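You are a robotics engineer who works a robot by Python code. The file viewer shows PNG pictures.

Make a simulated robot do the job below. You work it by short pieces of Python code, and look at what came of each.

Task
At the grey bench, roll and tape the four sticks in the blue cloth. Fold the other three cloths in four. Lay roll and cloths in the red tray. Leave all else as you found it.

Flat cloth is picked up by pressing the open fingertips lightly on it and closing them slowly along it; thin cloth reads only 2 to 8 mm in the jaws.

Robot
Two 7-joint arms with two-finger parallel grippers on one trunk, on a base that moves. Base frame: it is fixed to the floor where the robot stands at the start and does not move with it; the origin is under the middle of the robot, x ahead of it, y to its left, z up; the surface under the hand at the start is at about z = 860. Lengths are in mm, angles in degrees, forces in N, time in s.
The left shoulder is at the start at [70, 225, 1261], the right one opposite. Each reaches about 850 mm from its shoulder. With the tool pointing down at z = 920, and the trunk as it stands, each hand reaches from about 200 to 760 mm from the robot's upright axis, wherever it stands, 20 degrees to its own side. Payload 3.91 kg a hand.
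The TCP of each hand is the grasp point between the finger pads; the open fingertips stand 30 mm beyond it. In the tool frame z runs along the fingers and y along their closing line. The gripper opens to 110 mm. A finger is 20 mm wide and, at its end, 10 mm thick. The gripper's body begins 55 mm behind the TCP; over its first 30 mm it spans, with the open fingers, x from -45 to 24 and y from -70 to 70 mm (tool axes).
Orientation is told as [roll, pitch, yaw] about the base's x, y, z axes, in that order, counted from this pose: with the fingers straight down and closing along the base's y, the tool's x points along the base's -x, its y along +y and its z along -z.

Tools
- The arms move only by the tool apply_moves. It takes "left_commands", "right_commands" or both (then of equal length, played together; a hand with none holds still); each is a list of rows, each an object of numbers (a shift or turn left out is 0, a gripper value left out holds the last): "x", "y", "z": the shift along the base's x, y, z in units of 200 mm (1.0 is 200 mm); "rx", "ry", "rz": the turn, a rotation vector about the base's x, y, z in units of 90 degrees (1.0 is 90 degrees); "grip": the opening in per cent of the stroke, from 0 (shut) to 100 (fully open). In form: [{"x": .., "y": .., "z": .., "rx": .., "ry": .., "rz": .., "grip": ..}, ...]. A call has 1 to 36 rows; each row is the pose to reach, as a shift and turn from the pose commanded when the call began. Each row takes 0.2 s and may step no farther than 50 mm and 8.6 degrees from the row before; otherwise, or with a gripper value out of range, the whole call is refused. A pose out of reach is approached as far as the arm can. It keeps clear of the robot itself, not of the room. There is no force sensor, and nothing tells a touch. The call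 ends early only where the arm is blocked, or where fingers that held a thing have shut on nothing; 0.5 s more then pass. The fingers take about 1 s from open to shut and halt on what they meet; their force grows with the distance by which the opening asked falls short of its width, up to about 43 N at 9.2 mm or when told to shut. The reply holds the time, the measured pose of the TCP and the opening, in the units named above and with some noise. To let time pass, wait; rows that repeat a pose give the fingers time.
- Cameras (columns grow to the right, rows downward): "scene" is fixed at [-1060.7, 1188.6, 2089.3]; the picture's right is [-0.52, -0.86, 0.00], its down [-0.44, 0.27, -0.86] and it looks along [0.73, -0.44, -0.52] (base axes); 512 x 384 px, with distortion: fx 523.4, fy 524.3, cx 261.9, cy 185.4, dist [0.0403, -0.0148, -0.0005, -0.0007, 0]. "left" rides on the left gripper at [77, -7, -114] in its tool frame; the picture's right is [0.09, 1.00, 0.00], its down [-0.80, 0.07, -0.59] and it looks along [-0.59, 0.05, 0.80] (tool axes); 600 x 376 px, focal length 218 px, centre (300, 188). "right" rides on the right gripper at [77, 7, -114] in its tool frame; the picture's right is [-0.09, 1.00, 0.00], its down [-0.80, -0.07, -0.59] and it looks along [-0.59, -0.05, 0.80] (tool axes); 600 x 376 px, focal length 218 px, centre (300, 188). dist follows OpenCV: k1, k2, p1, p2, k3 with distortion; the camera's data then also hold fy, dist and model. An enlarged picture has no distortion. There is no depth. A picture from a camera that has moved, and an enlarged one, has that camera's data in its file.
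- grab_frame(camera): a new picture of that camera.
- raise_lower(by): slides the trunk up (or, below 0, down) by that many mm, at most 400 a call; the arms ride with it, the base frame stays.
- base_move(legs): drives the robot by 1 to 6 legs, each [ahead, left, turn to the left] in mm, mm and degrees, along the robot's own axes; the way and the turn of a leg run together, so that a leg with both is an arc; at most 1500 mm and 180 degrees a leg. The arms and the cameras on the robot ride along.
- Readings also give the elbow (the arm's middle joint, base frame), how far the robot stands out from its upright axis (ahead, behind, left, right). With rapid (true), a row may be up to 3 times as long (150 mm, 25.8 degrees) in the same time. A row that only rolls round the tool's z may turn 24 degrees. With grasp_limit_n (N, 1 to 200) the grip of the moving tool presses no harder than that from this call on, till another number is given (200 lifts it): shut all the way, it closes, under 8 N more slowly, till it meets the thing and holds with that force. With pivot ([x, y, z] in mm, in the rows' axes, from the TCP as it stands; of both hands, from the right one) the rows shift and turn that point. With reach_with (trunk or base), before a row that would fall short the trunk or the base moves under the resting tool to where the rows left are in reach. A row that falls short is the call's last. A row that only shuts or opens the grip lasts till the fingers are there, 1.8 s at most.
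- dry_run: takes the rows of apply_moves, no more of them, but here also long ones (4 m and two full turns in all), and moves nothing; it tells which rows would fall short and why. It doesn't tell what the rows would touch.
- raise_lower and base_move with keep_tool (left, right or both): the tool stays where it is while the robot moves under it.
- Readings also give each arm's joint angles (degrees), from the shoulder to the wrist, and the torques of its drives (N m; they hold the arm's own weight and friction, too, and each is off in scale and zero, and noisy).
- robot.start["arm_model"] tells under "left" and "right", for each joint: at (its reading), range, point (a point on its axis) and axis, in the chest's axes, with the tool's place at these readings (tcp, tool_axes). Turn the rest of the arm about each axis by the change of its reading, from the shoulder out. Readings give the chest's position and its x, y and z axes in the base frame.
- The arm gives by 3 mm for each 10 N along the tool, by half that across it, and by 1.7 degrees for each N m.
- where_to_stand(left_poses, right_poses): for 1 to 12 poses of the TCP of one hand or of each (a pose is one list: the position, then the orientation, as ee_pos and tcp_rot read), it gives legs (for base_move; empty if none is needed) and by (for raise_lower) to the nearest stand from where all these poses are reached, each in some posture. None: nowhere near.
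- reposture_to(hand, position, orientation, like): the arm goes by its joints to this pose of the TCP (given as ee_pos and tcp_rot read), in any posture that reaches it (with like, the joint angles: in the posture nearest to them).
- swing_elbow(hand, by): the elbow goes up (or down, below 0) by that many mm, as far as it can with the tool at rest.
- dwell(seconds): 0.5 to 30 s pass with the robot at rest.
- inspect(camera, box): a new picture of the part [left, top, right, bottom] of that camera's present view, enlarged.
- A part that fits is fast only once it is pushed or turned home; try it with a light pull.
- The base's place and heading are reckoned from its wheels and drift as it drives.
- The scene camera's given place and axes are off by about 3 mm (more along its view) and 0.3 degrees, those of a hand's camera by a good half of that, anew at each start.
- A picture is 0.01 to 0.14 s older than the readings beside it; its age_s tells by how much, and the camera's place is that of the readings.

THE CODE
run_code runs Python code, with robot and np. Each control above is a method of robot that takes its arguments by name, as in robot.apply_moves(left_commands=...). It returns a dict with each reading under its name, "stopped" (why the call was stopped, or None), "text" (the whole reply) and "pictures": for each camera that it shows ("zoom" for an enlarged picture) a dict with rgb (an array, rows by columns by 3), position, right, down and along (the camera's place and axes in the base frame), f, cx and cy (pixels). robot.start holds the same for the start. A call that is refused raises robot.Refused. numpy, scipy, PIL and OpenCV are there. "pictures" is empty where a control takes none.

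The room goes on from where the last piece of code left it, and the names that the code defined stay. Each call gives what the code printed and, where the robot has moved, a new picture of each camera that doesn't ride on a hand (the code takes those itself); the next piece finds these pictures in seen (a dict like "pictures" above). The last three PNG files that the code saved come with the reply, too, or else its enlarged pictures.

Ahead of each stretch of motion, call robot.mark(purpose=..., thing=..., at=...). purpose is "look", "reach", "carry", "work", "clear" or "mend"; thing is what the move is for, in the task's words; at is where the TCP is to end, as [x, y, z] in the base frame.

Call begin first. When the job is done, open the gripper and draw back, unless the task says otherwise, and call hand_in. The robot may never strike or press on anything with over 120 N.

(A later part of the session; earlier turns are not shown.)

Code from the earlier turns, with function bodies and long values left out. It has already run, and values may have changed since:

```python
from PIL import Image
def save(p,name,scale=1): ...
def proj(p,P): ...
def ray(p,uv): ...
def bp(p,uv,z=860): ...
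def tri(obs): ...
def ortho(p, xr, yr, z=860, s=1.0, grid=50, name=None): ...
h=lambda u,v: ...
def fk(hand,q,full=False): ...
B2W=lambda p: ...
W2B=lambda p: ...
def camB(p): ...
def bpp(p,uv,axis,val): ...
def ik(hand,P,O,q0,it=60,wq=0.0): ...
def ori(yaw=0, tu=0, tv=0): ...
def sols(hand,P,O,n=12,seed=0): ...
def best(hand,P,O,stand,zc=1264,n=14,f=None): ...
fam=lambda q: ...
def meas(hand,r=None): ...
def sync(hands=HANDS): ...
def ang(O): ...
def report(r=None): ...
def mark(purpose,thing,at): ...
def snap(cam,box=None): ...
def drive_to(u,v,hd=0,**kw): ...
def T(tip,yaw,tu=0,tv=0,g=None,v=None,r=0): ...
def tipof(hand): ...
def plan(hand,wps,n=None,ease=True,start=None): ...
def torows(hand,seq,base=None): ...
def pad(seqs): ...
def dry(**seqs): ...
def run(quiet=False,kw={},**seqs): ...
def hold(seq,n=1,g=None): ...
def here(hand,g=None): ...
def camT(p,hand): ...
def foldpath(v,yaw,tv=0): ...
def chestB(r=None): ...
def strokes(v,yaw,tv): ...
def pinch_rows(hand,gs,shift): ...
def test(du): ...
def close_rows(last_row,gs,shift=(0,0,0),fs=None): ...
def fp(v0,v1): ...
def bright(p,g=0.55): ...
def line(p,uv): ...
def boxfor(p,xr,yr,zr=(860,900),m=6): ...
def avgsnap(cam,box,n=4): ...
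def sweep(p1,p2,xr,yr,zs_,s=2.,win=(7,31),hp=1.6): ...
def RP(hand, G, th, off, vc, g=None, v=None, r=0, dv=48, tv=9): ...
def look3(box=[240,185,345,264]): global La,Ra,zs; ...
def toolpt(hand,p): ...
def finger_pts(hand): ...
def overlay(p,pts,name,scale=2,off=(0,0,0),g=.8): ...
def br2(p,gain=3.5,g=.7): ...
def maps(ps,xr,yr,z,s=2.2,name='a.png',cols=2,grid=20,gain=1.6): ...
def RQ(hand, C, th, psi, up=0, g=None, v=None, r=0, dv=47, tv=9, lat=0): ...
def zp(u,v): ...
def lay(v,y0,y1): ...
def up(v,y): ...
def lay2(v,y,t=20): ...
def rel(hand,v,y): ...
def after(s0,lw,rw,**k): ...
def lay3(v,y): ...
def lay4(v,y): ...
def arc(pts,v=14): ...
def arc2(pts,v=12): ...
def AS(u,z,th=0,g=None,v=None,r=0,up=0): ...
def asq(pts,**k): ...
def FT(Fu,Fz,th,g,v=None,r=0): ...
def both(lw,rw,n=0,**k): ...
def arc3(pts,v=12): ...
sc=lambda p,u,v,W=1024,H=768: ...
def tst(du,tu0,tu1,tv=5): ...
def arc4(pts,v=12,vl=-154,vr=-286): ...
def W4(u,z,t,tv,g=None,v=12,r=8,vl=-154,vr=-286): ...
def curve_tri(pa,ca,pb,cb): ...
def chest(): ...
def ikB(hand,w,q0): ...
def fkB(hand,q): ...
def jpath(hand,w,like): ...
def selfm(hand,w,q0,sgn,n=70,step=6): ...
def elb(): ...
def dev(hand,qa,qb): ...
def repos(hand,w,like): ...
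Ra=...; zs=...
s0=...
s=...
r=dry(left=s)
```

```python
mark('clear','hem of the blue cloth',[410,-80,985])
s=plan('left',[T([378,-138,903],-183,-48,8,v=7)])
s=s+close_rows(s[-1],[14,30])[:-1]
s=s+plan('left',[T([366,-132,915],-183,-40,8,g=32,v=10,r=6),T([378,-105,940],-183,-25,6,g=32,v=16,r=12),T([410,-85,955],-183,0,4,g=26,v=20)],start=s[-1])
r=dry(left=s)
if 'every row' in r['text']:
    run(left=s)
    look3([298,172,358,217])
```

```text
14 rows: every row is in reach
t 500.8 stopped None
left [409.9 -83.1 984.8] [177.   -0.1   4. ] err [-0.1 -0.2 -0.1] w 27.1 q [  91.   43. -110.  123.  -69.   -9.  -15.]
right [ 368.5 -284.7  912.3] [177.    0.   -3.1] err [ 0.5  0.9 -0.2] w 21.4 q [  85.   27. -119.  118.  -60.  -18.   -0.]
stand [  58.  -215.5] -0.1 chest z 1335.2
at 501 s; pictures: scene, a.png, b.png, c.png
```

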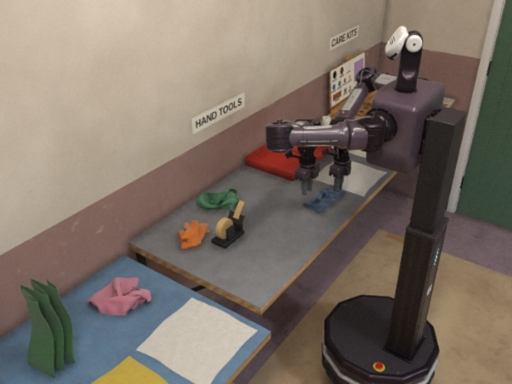

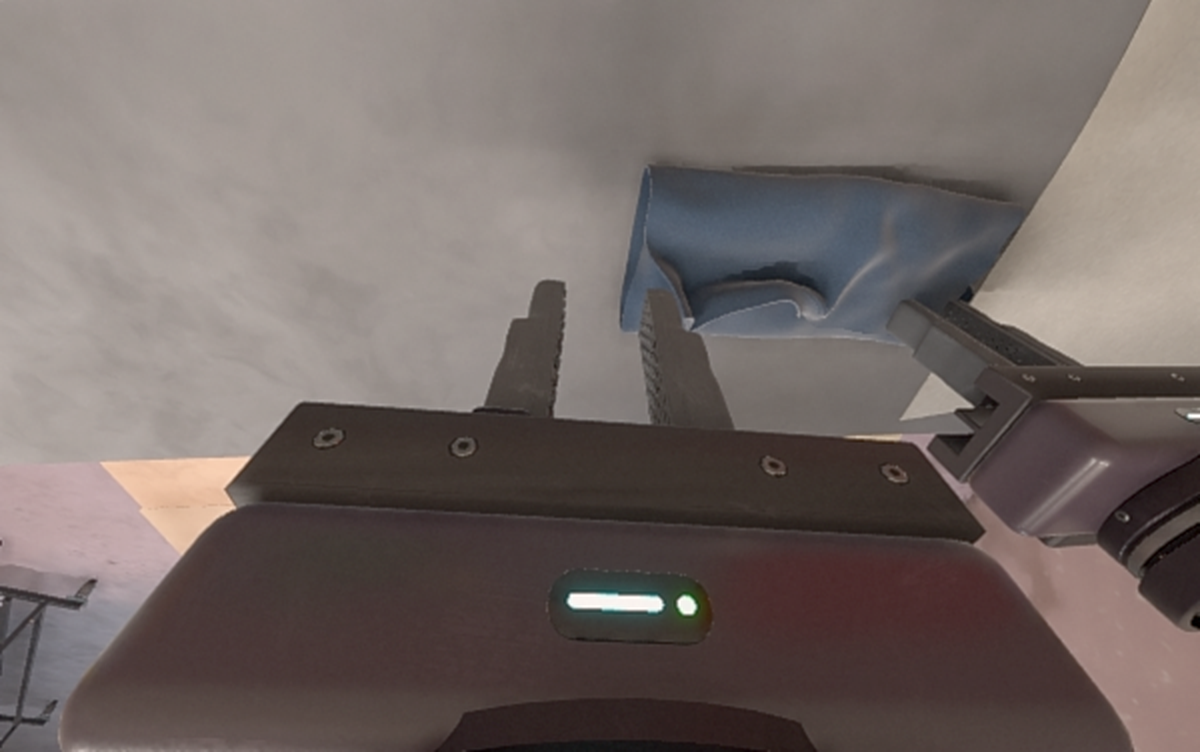

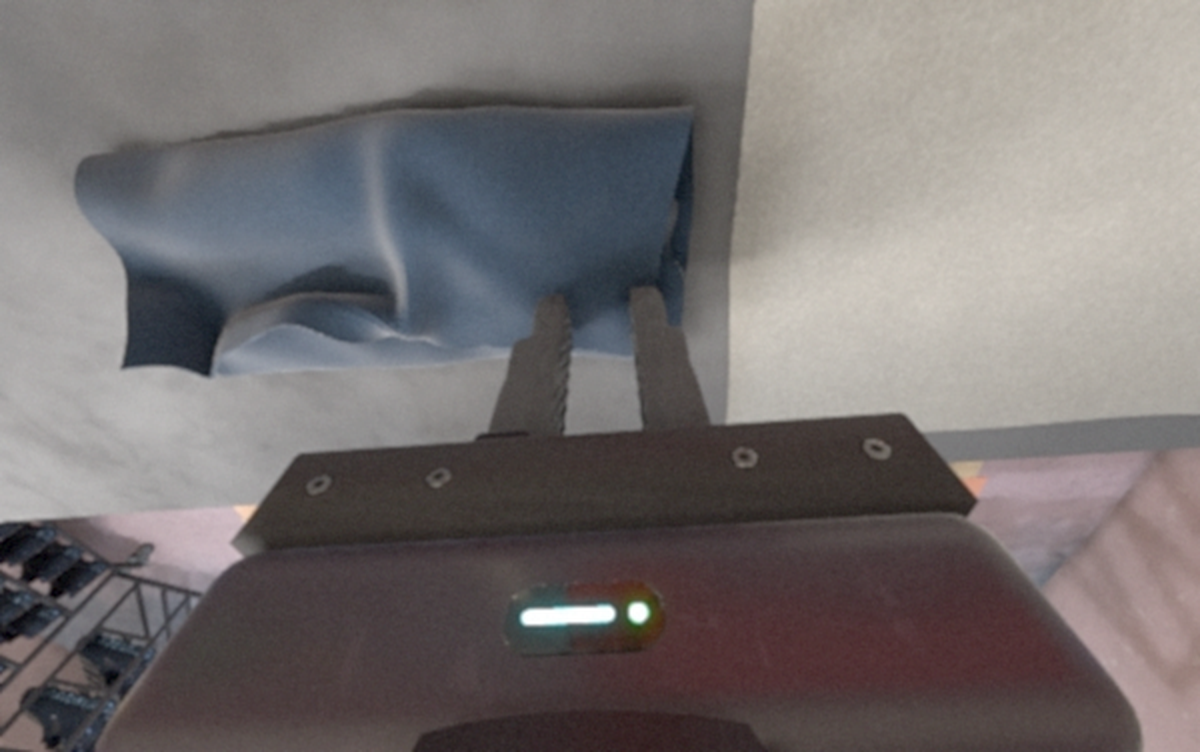

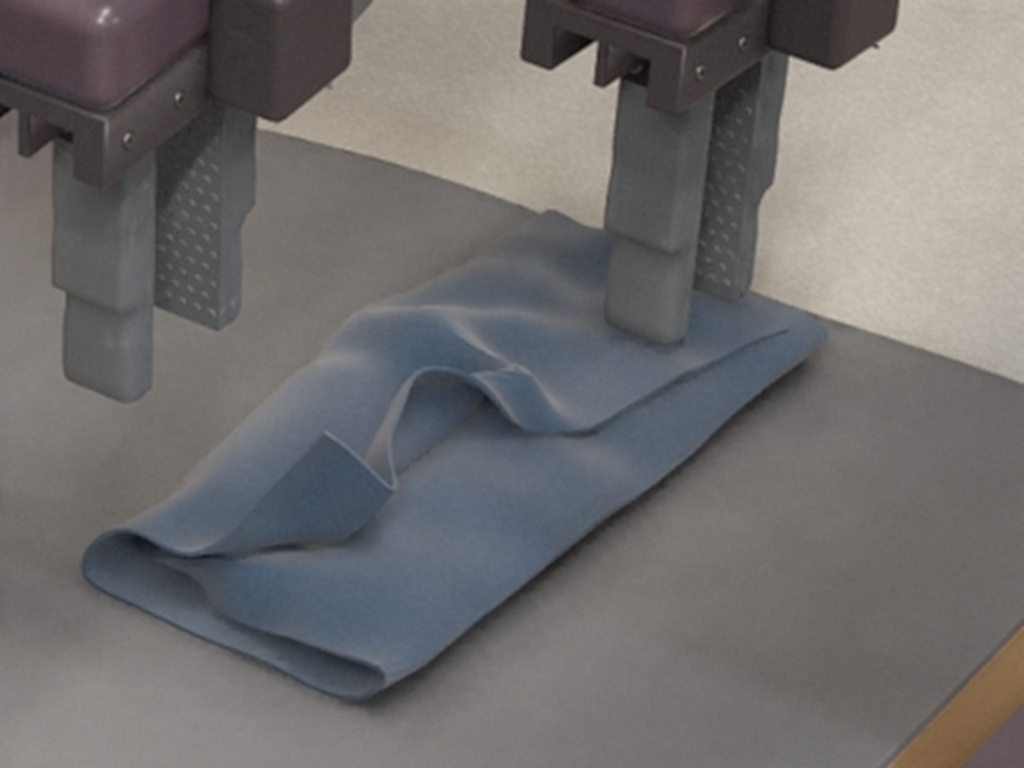

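```python
mark('work','hem of the blue cloth',[372,-150,915])
s=plan('left',[T([424,-150,925],-183,4,4,g=36,v=24,r=12),T([416,-166,896],-183,4,2,g=36,v=12,r=8),T([385,-162,890],-183,0,2,g=36,v=9,r=8),T([373,-148,884.5],-183,0,2,g=36,v=7)])
r=dry(left=s)
if 'every row' in r['text']:
    run(left=s)
    look3([298,172,358,217])
```

```text
13 rows: every row is in reach
t 503.7 stopped None
left [ 373.2 -147.6  914.1] [177.1   0.1   1.9] err [ 0.2 -0.7 -0.4] w 36.1 q [  82.   26. -114.  116.  -65.  -19.   -6.]
right [ 368.3 -285.   912.4] [177.    0.   -3.1] err [ 0.3  0.6 -0.1] w 21.4 q [  85.   27. -119.  118.  -60.  -18.   -0.]
stand [  58.  -215.5] -0.1 chest z 1334.8
at 504 s; pictures: scene, a.png, b.png, c.png
```

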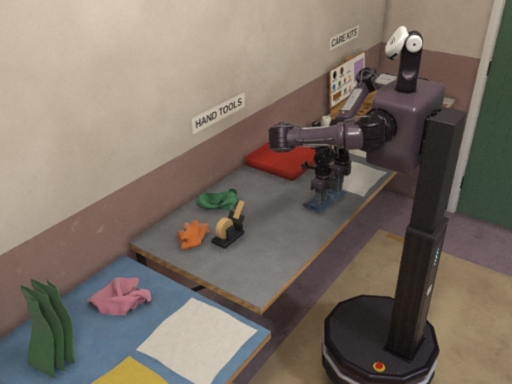

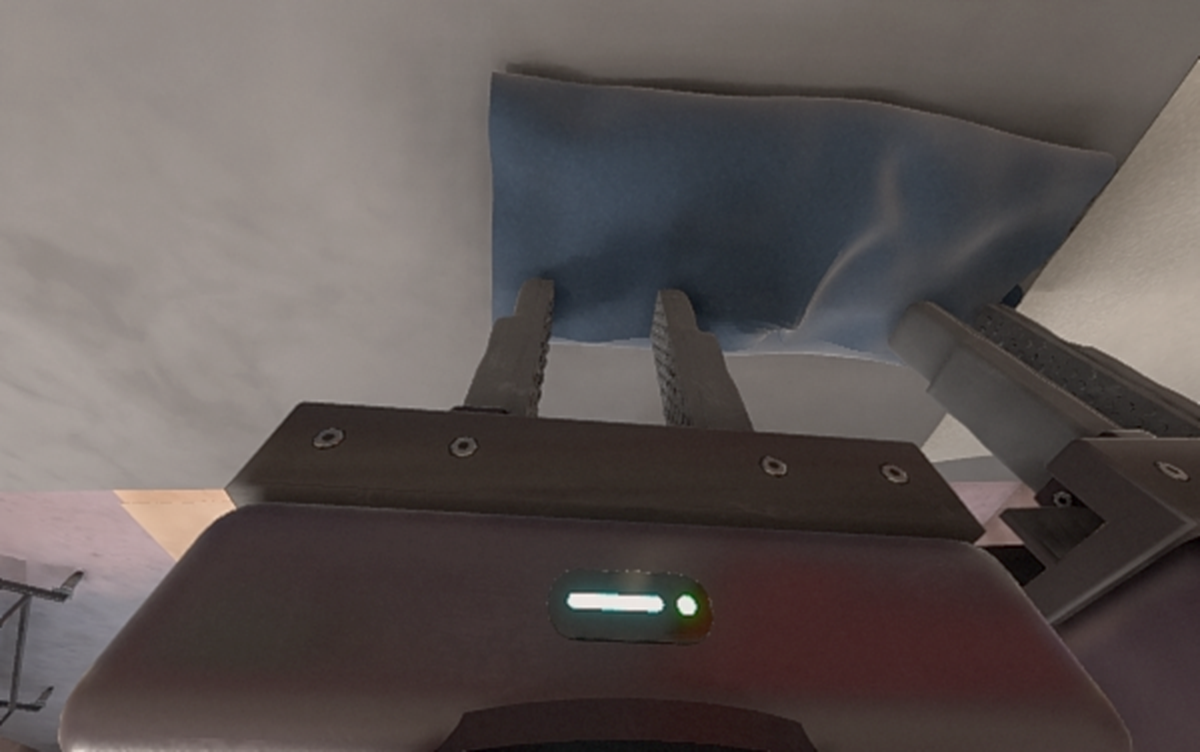

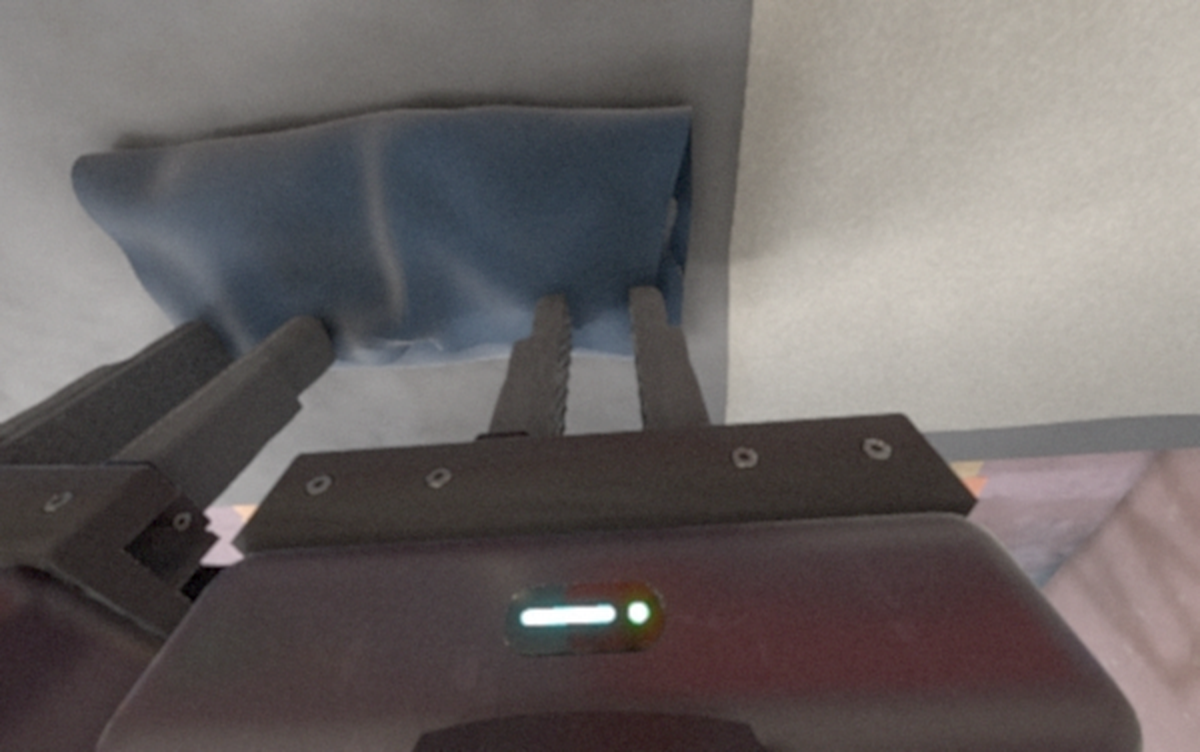

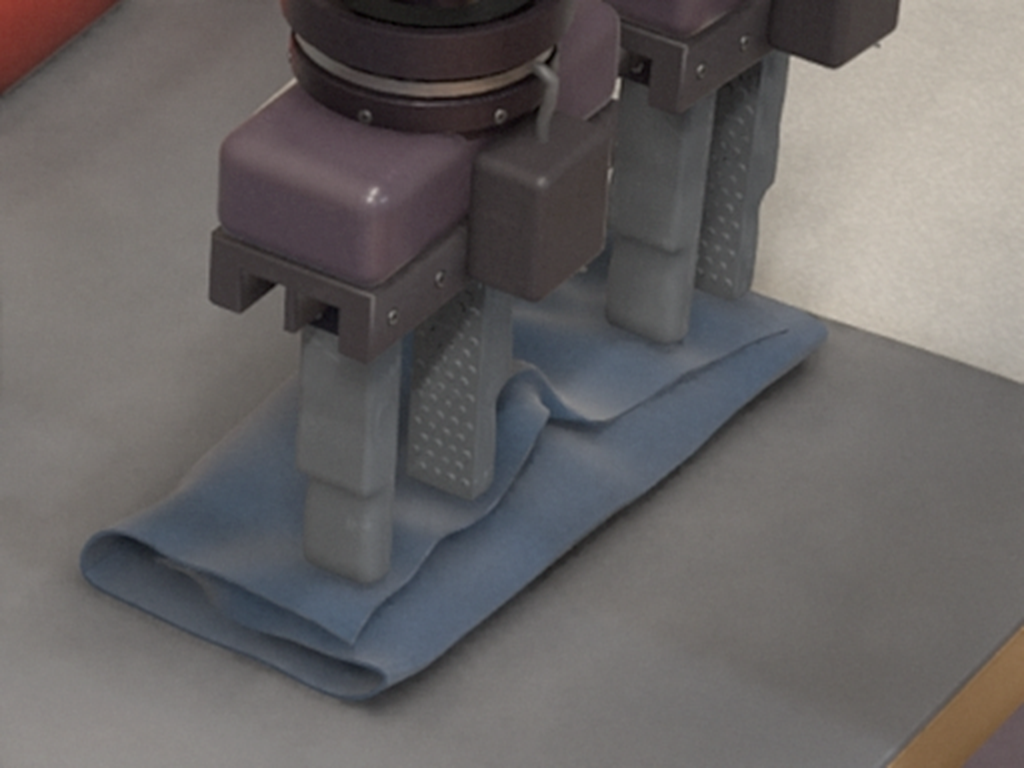

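```python
mark('work','roll of blue cloth',[416,-150,912])
s=both([T([372,-137,883.5],-183,0,1,g=36,v=7,r=3),T([380,-138,896],-183,0,1,g=34,v=12,r=6),T([412,-150,896],-183,0,0,g=30,v=14,r=6),T([417,-150,882],-183,0,0,g=30,v=7)],
       [T([368,-288,883],177,0,-2,g=22,v=7,r=3),T([375,-288,896],177,0,-1,g=22,v=12,r=6),T([406,-279,896],177,0,0,g=22,v=14,r=6),T([411,-279,882],177,0,0,g=22,v=7)])
r=dry(**s)
if 'every row' in r['text']:
    run(**s)
    look3([298,172,358,217])
```

```text
8 rows: every row is in reach
t 505.7 stopped None
left [ 416.7 -150.7  912.5] [177.1   0.    0.1] err [-0.3 -0.7  0.5] w 30.1 q [  82.   23. -113.  107.  -67.  -14.  -10.]
right [ 410.5 -278.1  912.3] [177.    0.2  -0.2] err [-0.5  0.9  0.3] w 21.4 q [  86.   22. -117.  109.  -64.  -13.   -3.]
stand [  58.  -215.5] -0.1 chest z 1335.0
at 506 s; pictures: scene, a.png, b.png, c.png
```

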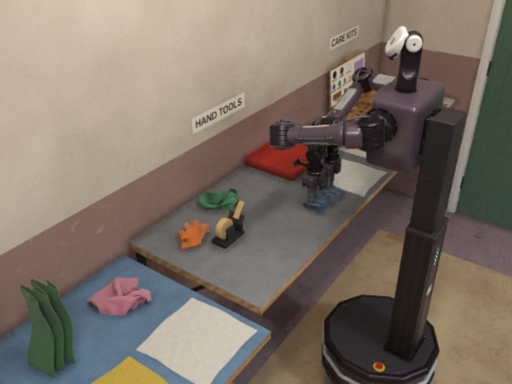

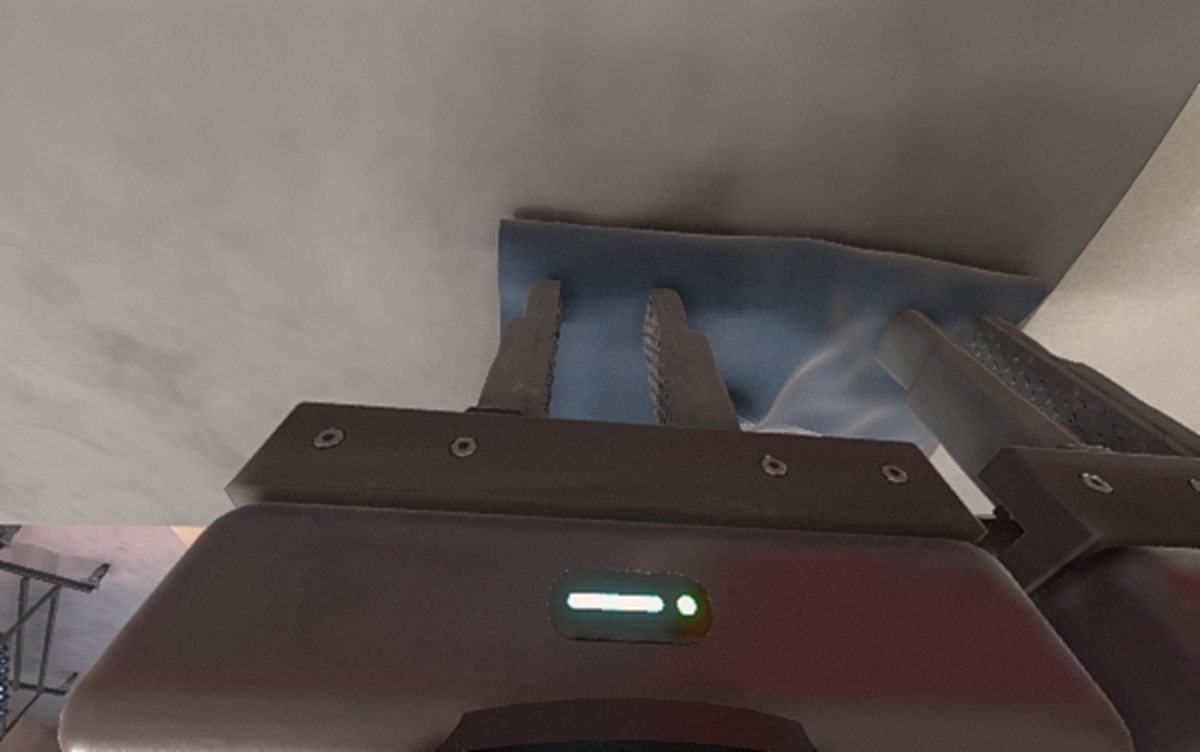

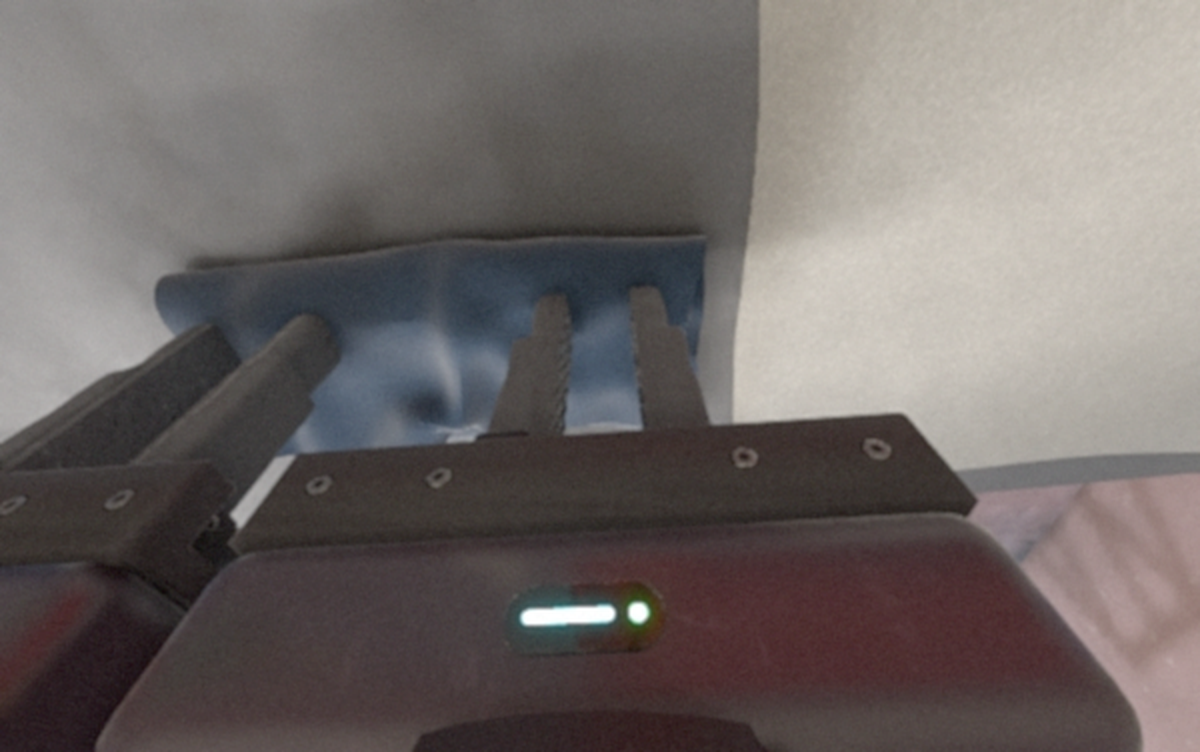

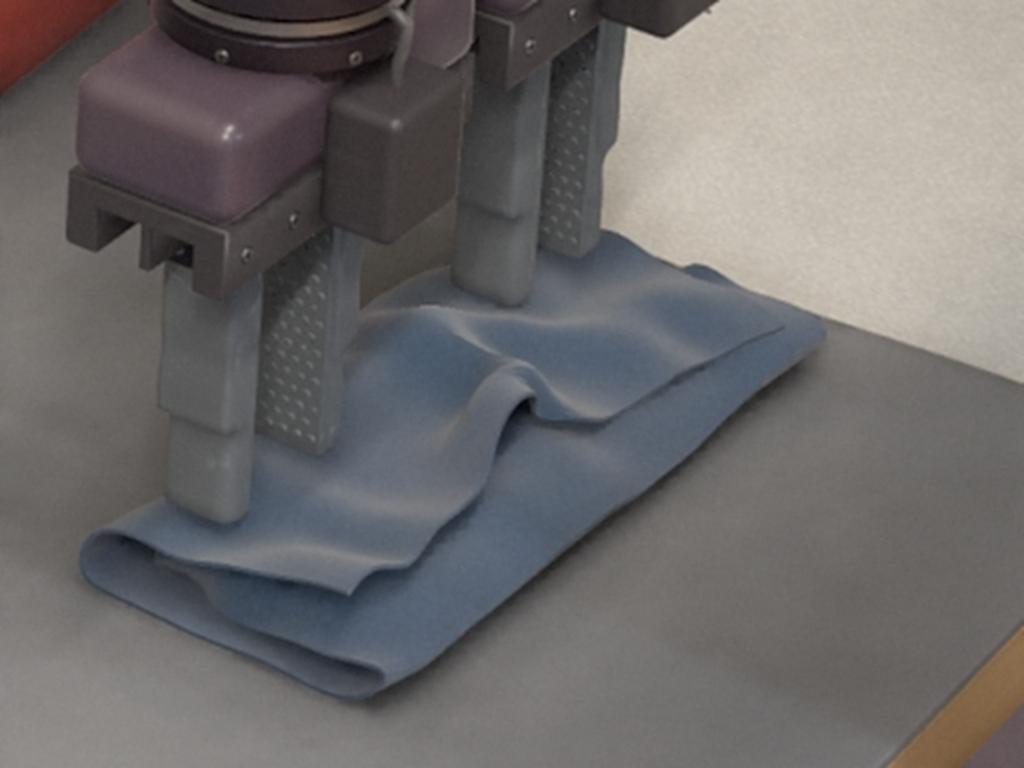

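```python
mark('work','roll of blue cloth',[445,-151,911])
s=both([T([417,-150,880.6],-183,0,0,g=30,v=7),T([445,-151.5,880.6],-183,0,0,g=30,v=6)],[T([411,-279,880.4],177,0,0,g=22,v=7),T([439,-280.5,880.4],177,0,0,g=22,v=6)])
run(**s)
look3([295,172,355,217])
```

```text
t 507.3 stopped None
left [ 443.6 -152.3  912.8] [176.9   0.2   0.4] err [-1.4 -0.8  2.2] w 30.1 q [  83.   22. -112.  102.  -66.  -11.  -15.]
right [ 437.9 -279.8  912.3] [177.    0.3  -0.3] err [-1.1  0.7  1.9] w 21.3 q [  87.   22. -118.  104.  -62.   -9.   -6.]
stand [  58.  -215.5] -0.1 chest z 1334.0
at 507 s; pictures: scene, a.png, b.png, c.png
```

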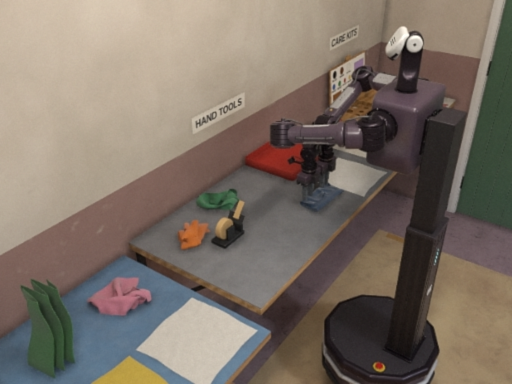

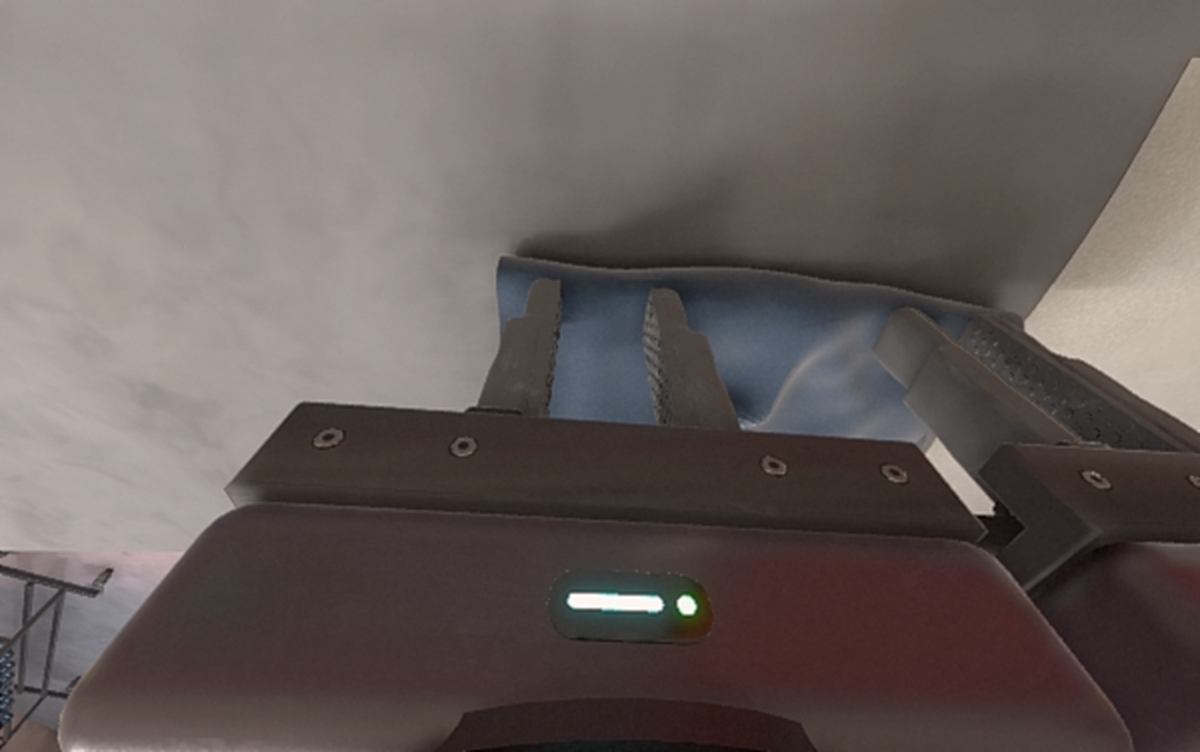

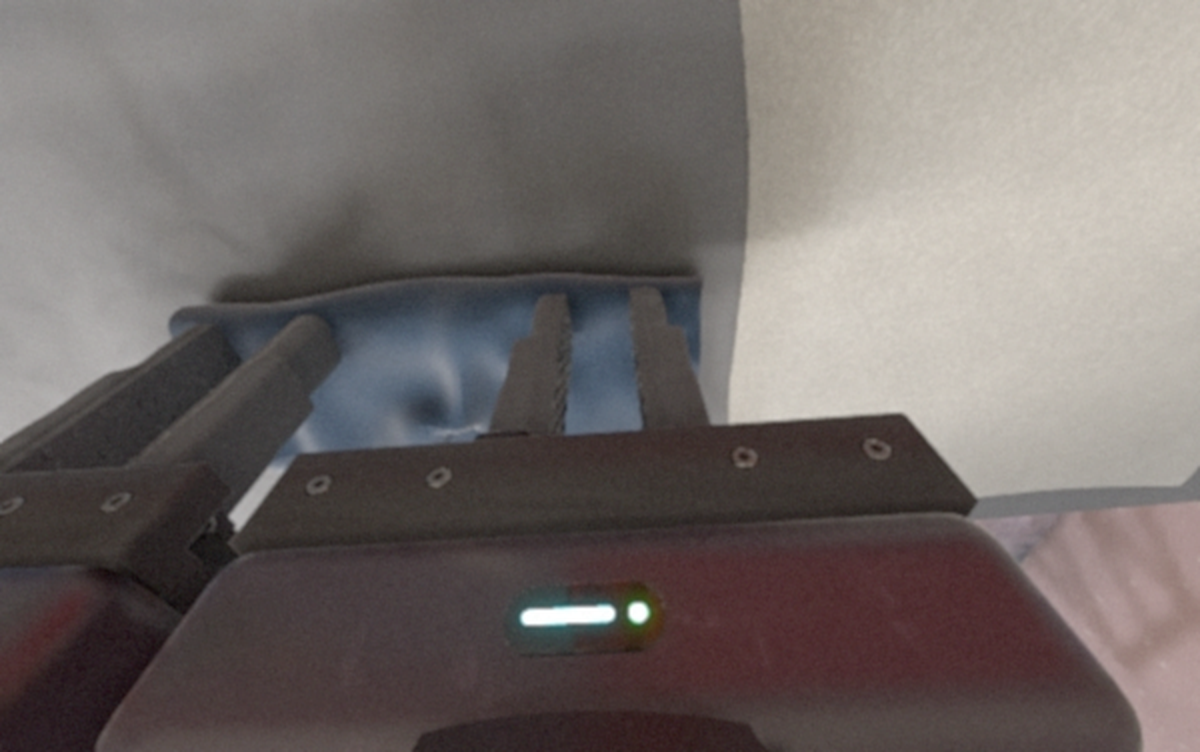

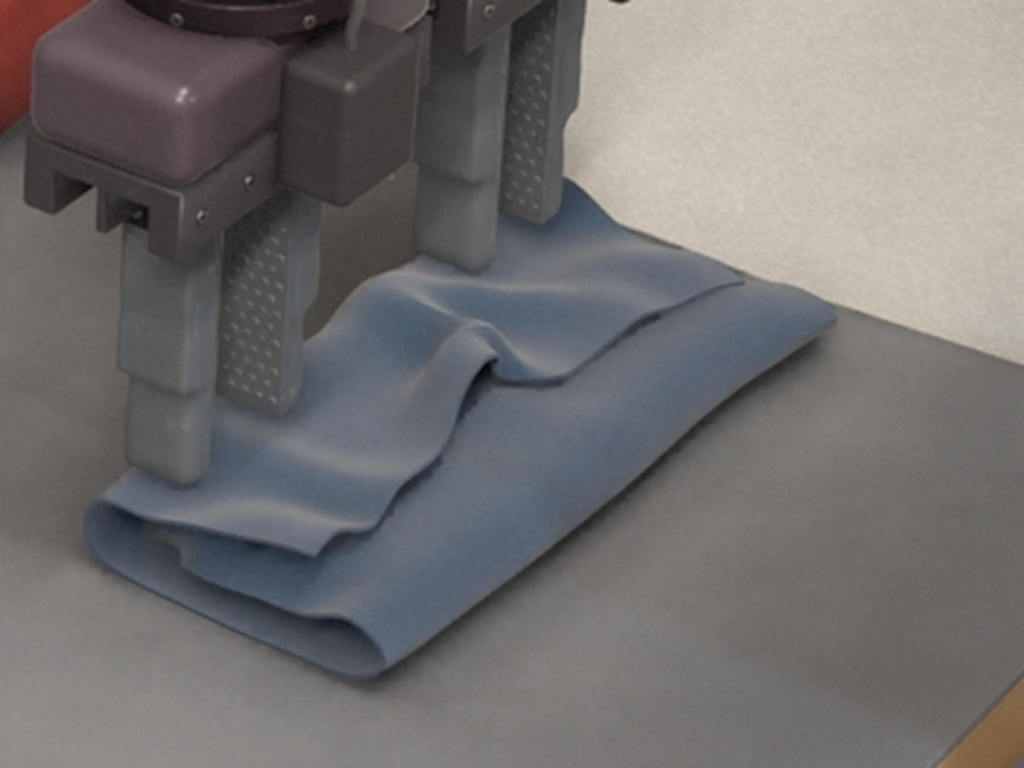

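```python
mark('work','roll of blue cloth',[465,-152,911])
s=both([T([465,-152.5,880.6],-183,0,0,g=30,v=6)],[T([459,-281.5,880.4],177,0,0,g=22,v=6)])
run(**s)
look3([292,170,352,215])
```

```text
t 508.8 stopped None
left [ 465.  -153.1  910. ] [177.1   0.    0.1] err [-0.  -0.6 -0.6] w 30.1 q [  83.   21. -112.   98.  -66.  -10.  -17.]
right [ 458.9 -281.   910.3] [177.    0.2  -0.2] err [-0.1  0.5 -0.1] w 21.4 q [  87.   21. -118.  100.  -62.   -8.   -9.]
stand [  58.1 -215.5] -0.1 chest z 1334.0
at 509 s; pictures: scene, a.png, b.png, c.png
```

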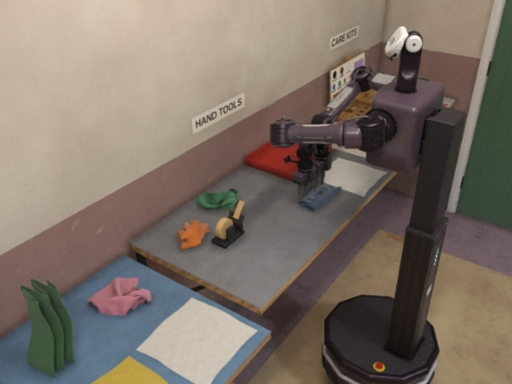

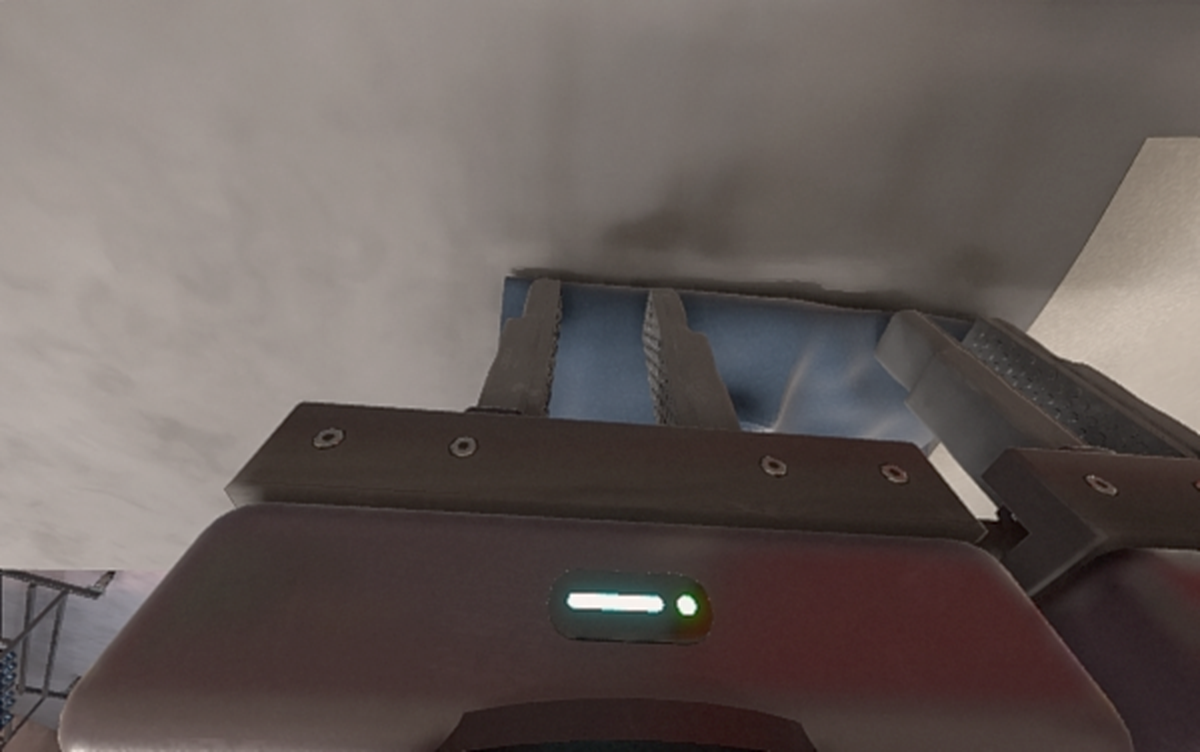

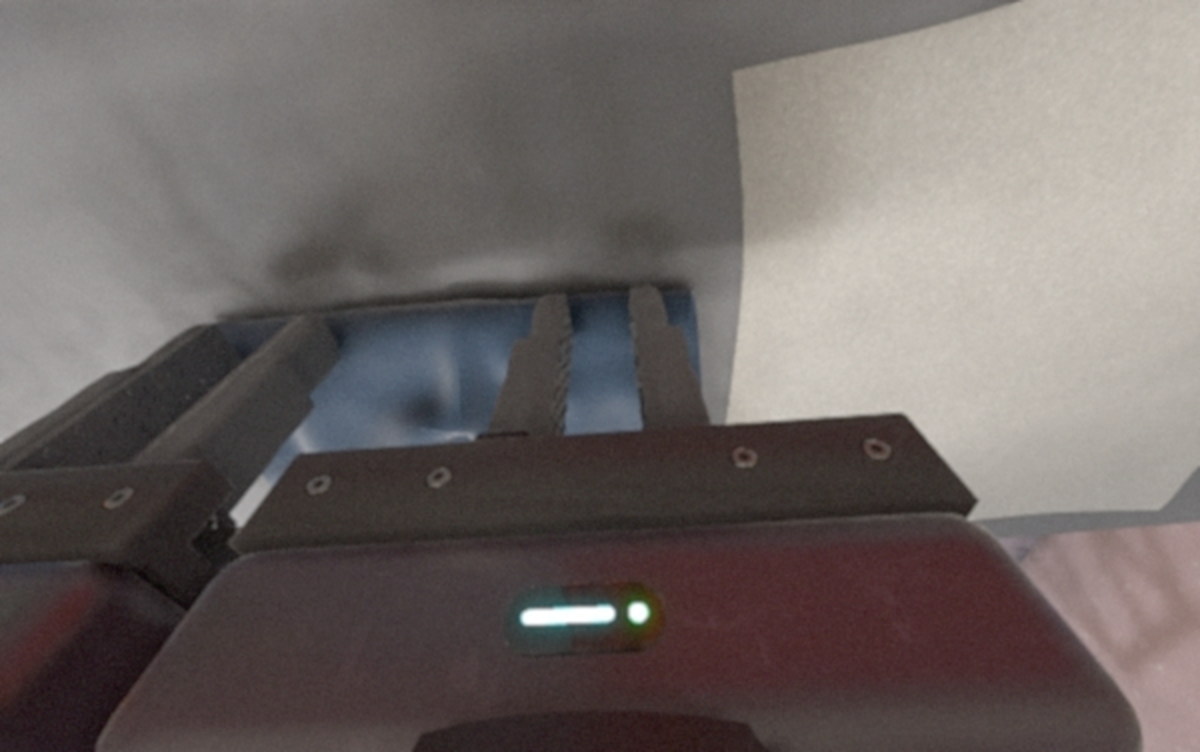

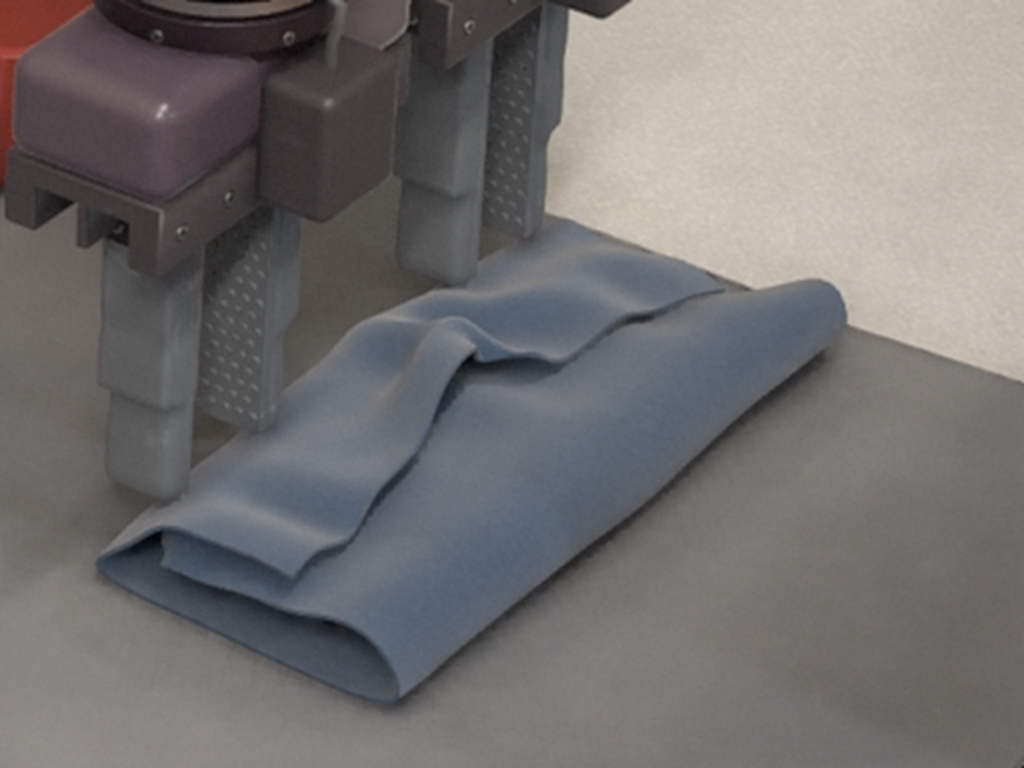

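```python
mark('reach','tape',[555,100,1068])
s=both([T([467,-150,915],-183,0,0,g=30,v=22,r=20),T([505,-30,1010],-181,0,-12,g=30,v=44,r=40),T([555,118,1044],-180,0,-38,g=26,v=40)],
       [T([460,-281,912],177,0,0,g=22,v=20,r=14),T([425,-262,945],177,0,0,g=26,v=14)])
r=dry(**s)
if 'every row' in r['text']:
    run(**s)
    look3([292,170,352,215])
```

```text
10 rows: every row is in reach
t 511.6 stopped None
left [ 555.7   99.3 1067.5] [179.8  -0.  -38. ] err [ 0.7 -0.2 -0.1] w 27.1 q [ 118.   18. -144.   94.  -80.    9.  -27.]
right [ 425.4 -261.   975. ] [177.    0.2  -0.2] err [0.4 1.  0. ] w 24.4 q [  93.   21. -112.  111.  -70.   -5.    2.]
stand [  58.  -215.5] -0.1 chest z 1335.3
at 512 s; pictures: scene, a.png, b.png, c.png
```

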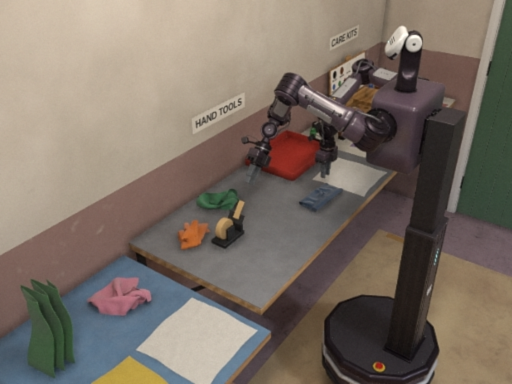

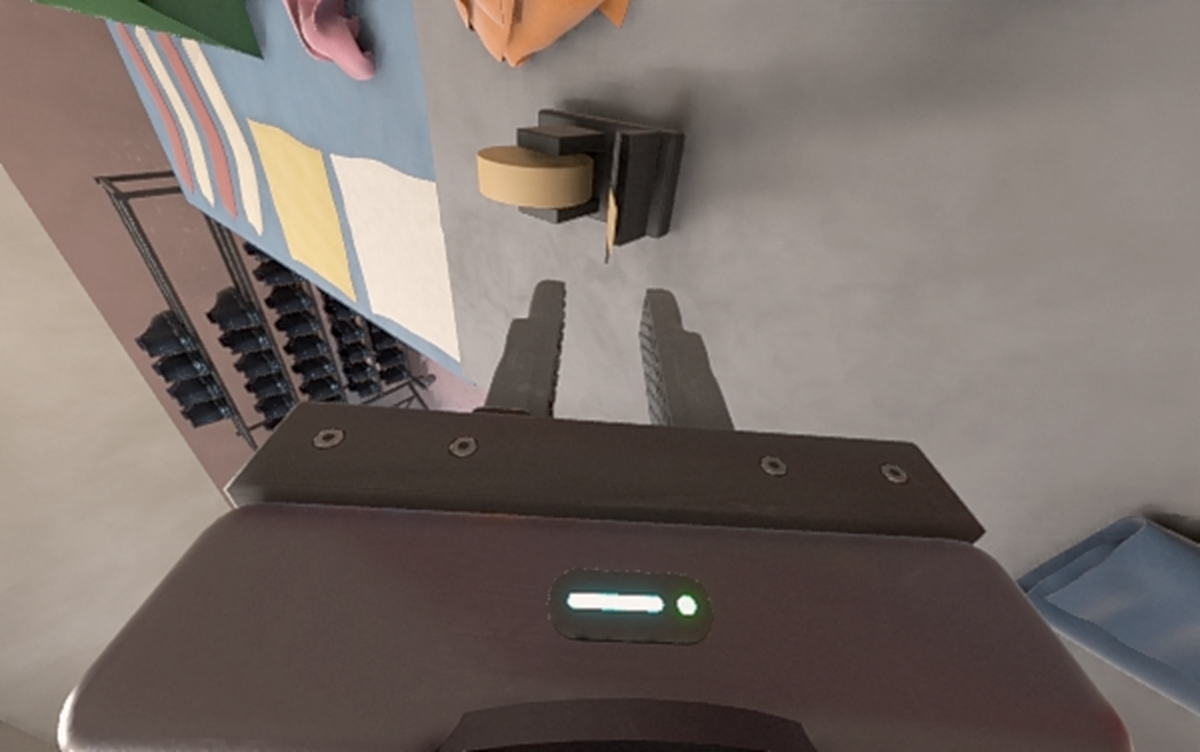

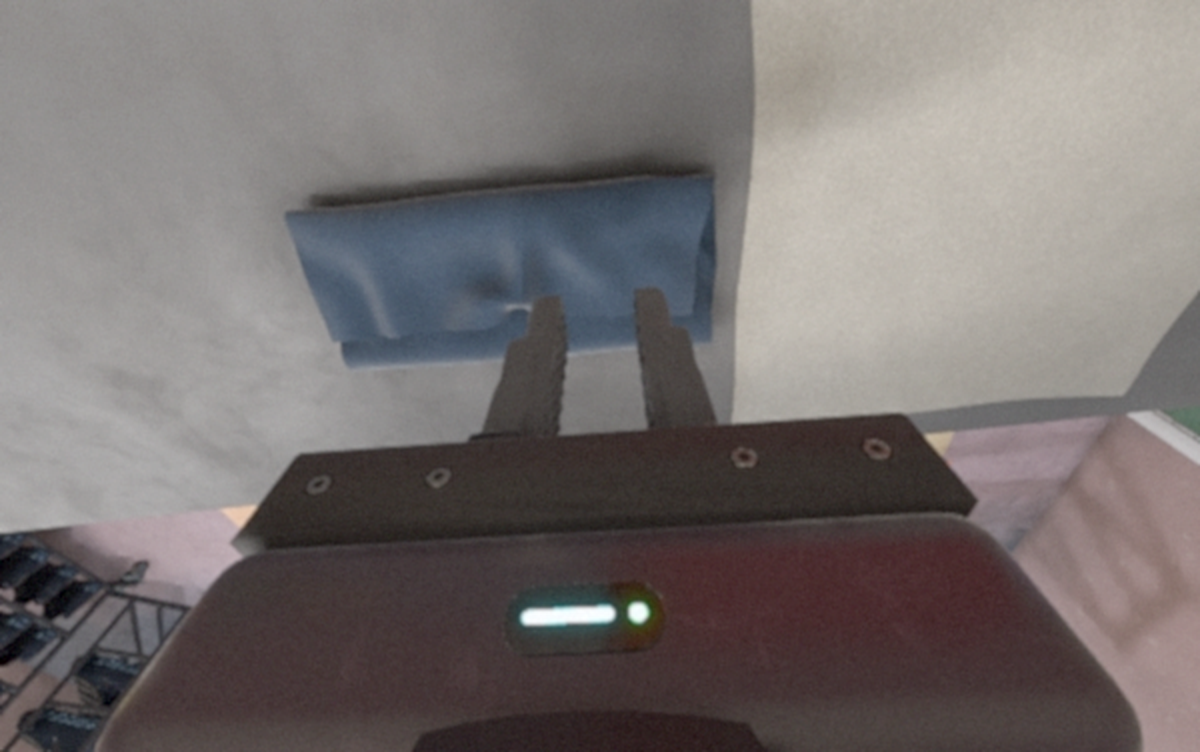

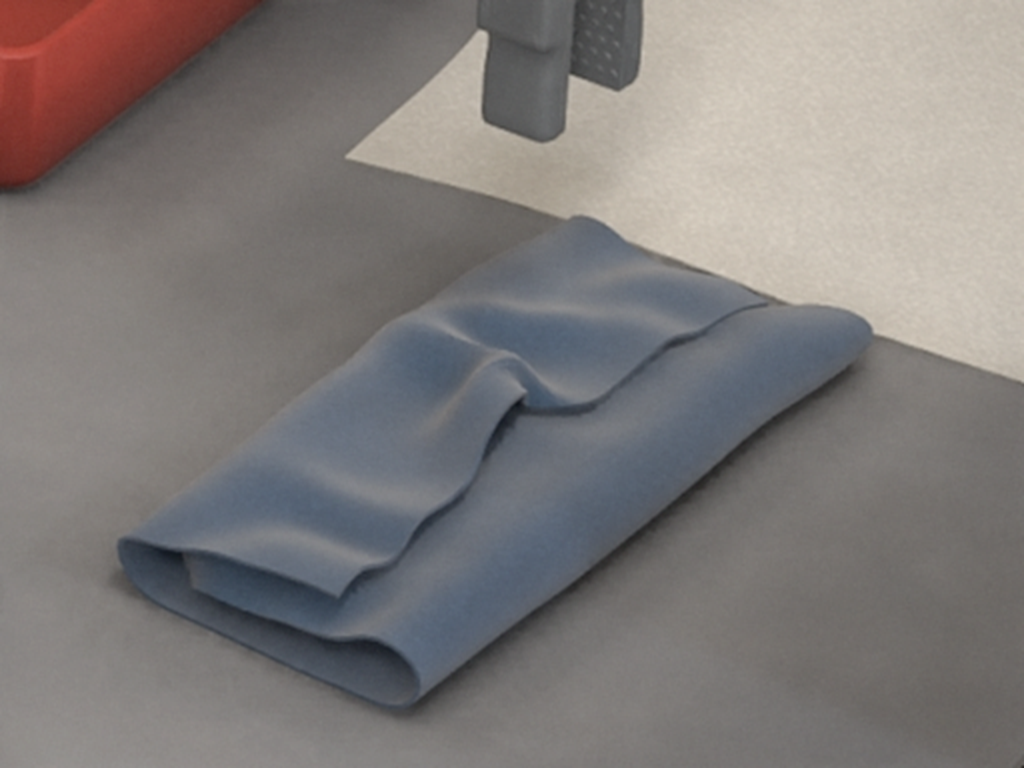

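```python
q=avgsnap('right',[130,75,370,195],5)
maps([q],[340,480],[-350,-90],z=882,s=4.5,name='a.png',cols=1,grid=20,gain=1.9)
t1=avgsnap('left',[255,50,355,150],5); t2=avgsnap('scene',[208,195,258,252],6)
Image.fromarray(br2(t1,1.6,.7)).resize((int(800*t1['rgb'].shape[1]/t1['rgb'].shape[0]),800),Image.LANCZOS).save('b.png')
Image.fromarray(br2(t2,1.4,.7)).resize((int(900*t2['rgb'].shape[1]/t2['rgb'].shape[0]),900),Image.LANCZOS).save('c.png')
print(t1['rgb'].shape,t2['rgb'].shape)
for nm,a,c in [('hemL',(332,341),(340,596)),('hemR',(695,316),(768,304)),('hump',(518,308),(520,375)),('farL',(286,213),(120,541))]:
    print(nm,tri([(Ra,h(*a)),(zs,sc(zs,*c))]))
```

```text
(376, 600, 3) (384, 512, 3)
hemL (array([ 396.3, -110.5,  888.1]), [array([1.4, 1.1]), array([-3.8,  0.1])])
hemR (array([ 380.2, -306.5,  879.3]), [array([0.6, 0.6]), array([-1.9,  1. ])])
hump (array([ 405.3, -216.9,  894.3]), [array([0.9, 1. ]), array([-2.8,  0.7])])
farL (array([ 461.3, -115.9,  877.5]), [array([0.9, 0.8]), array([-2.1, -0.2])])
at 512 s; pictures: a.png, b.png, c.png
```

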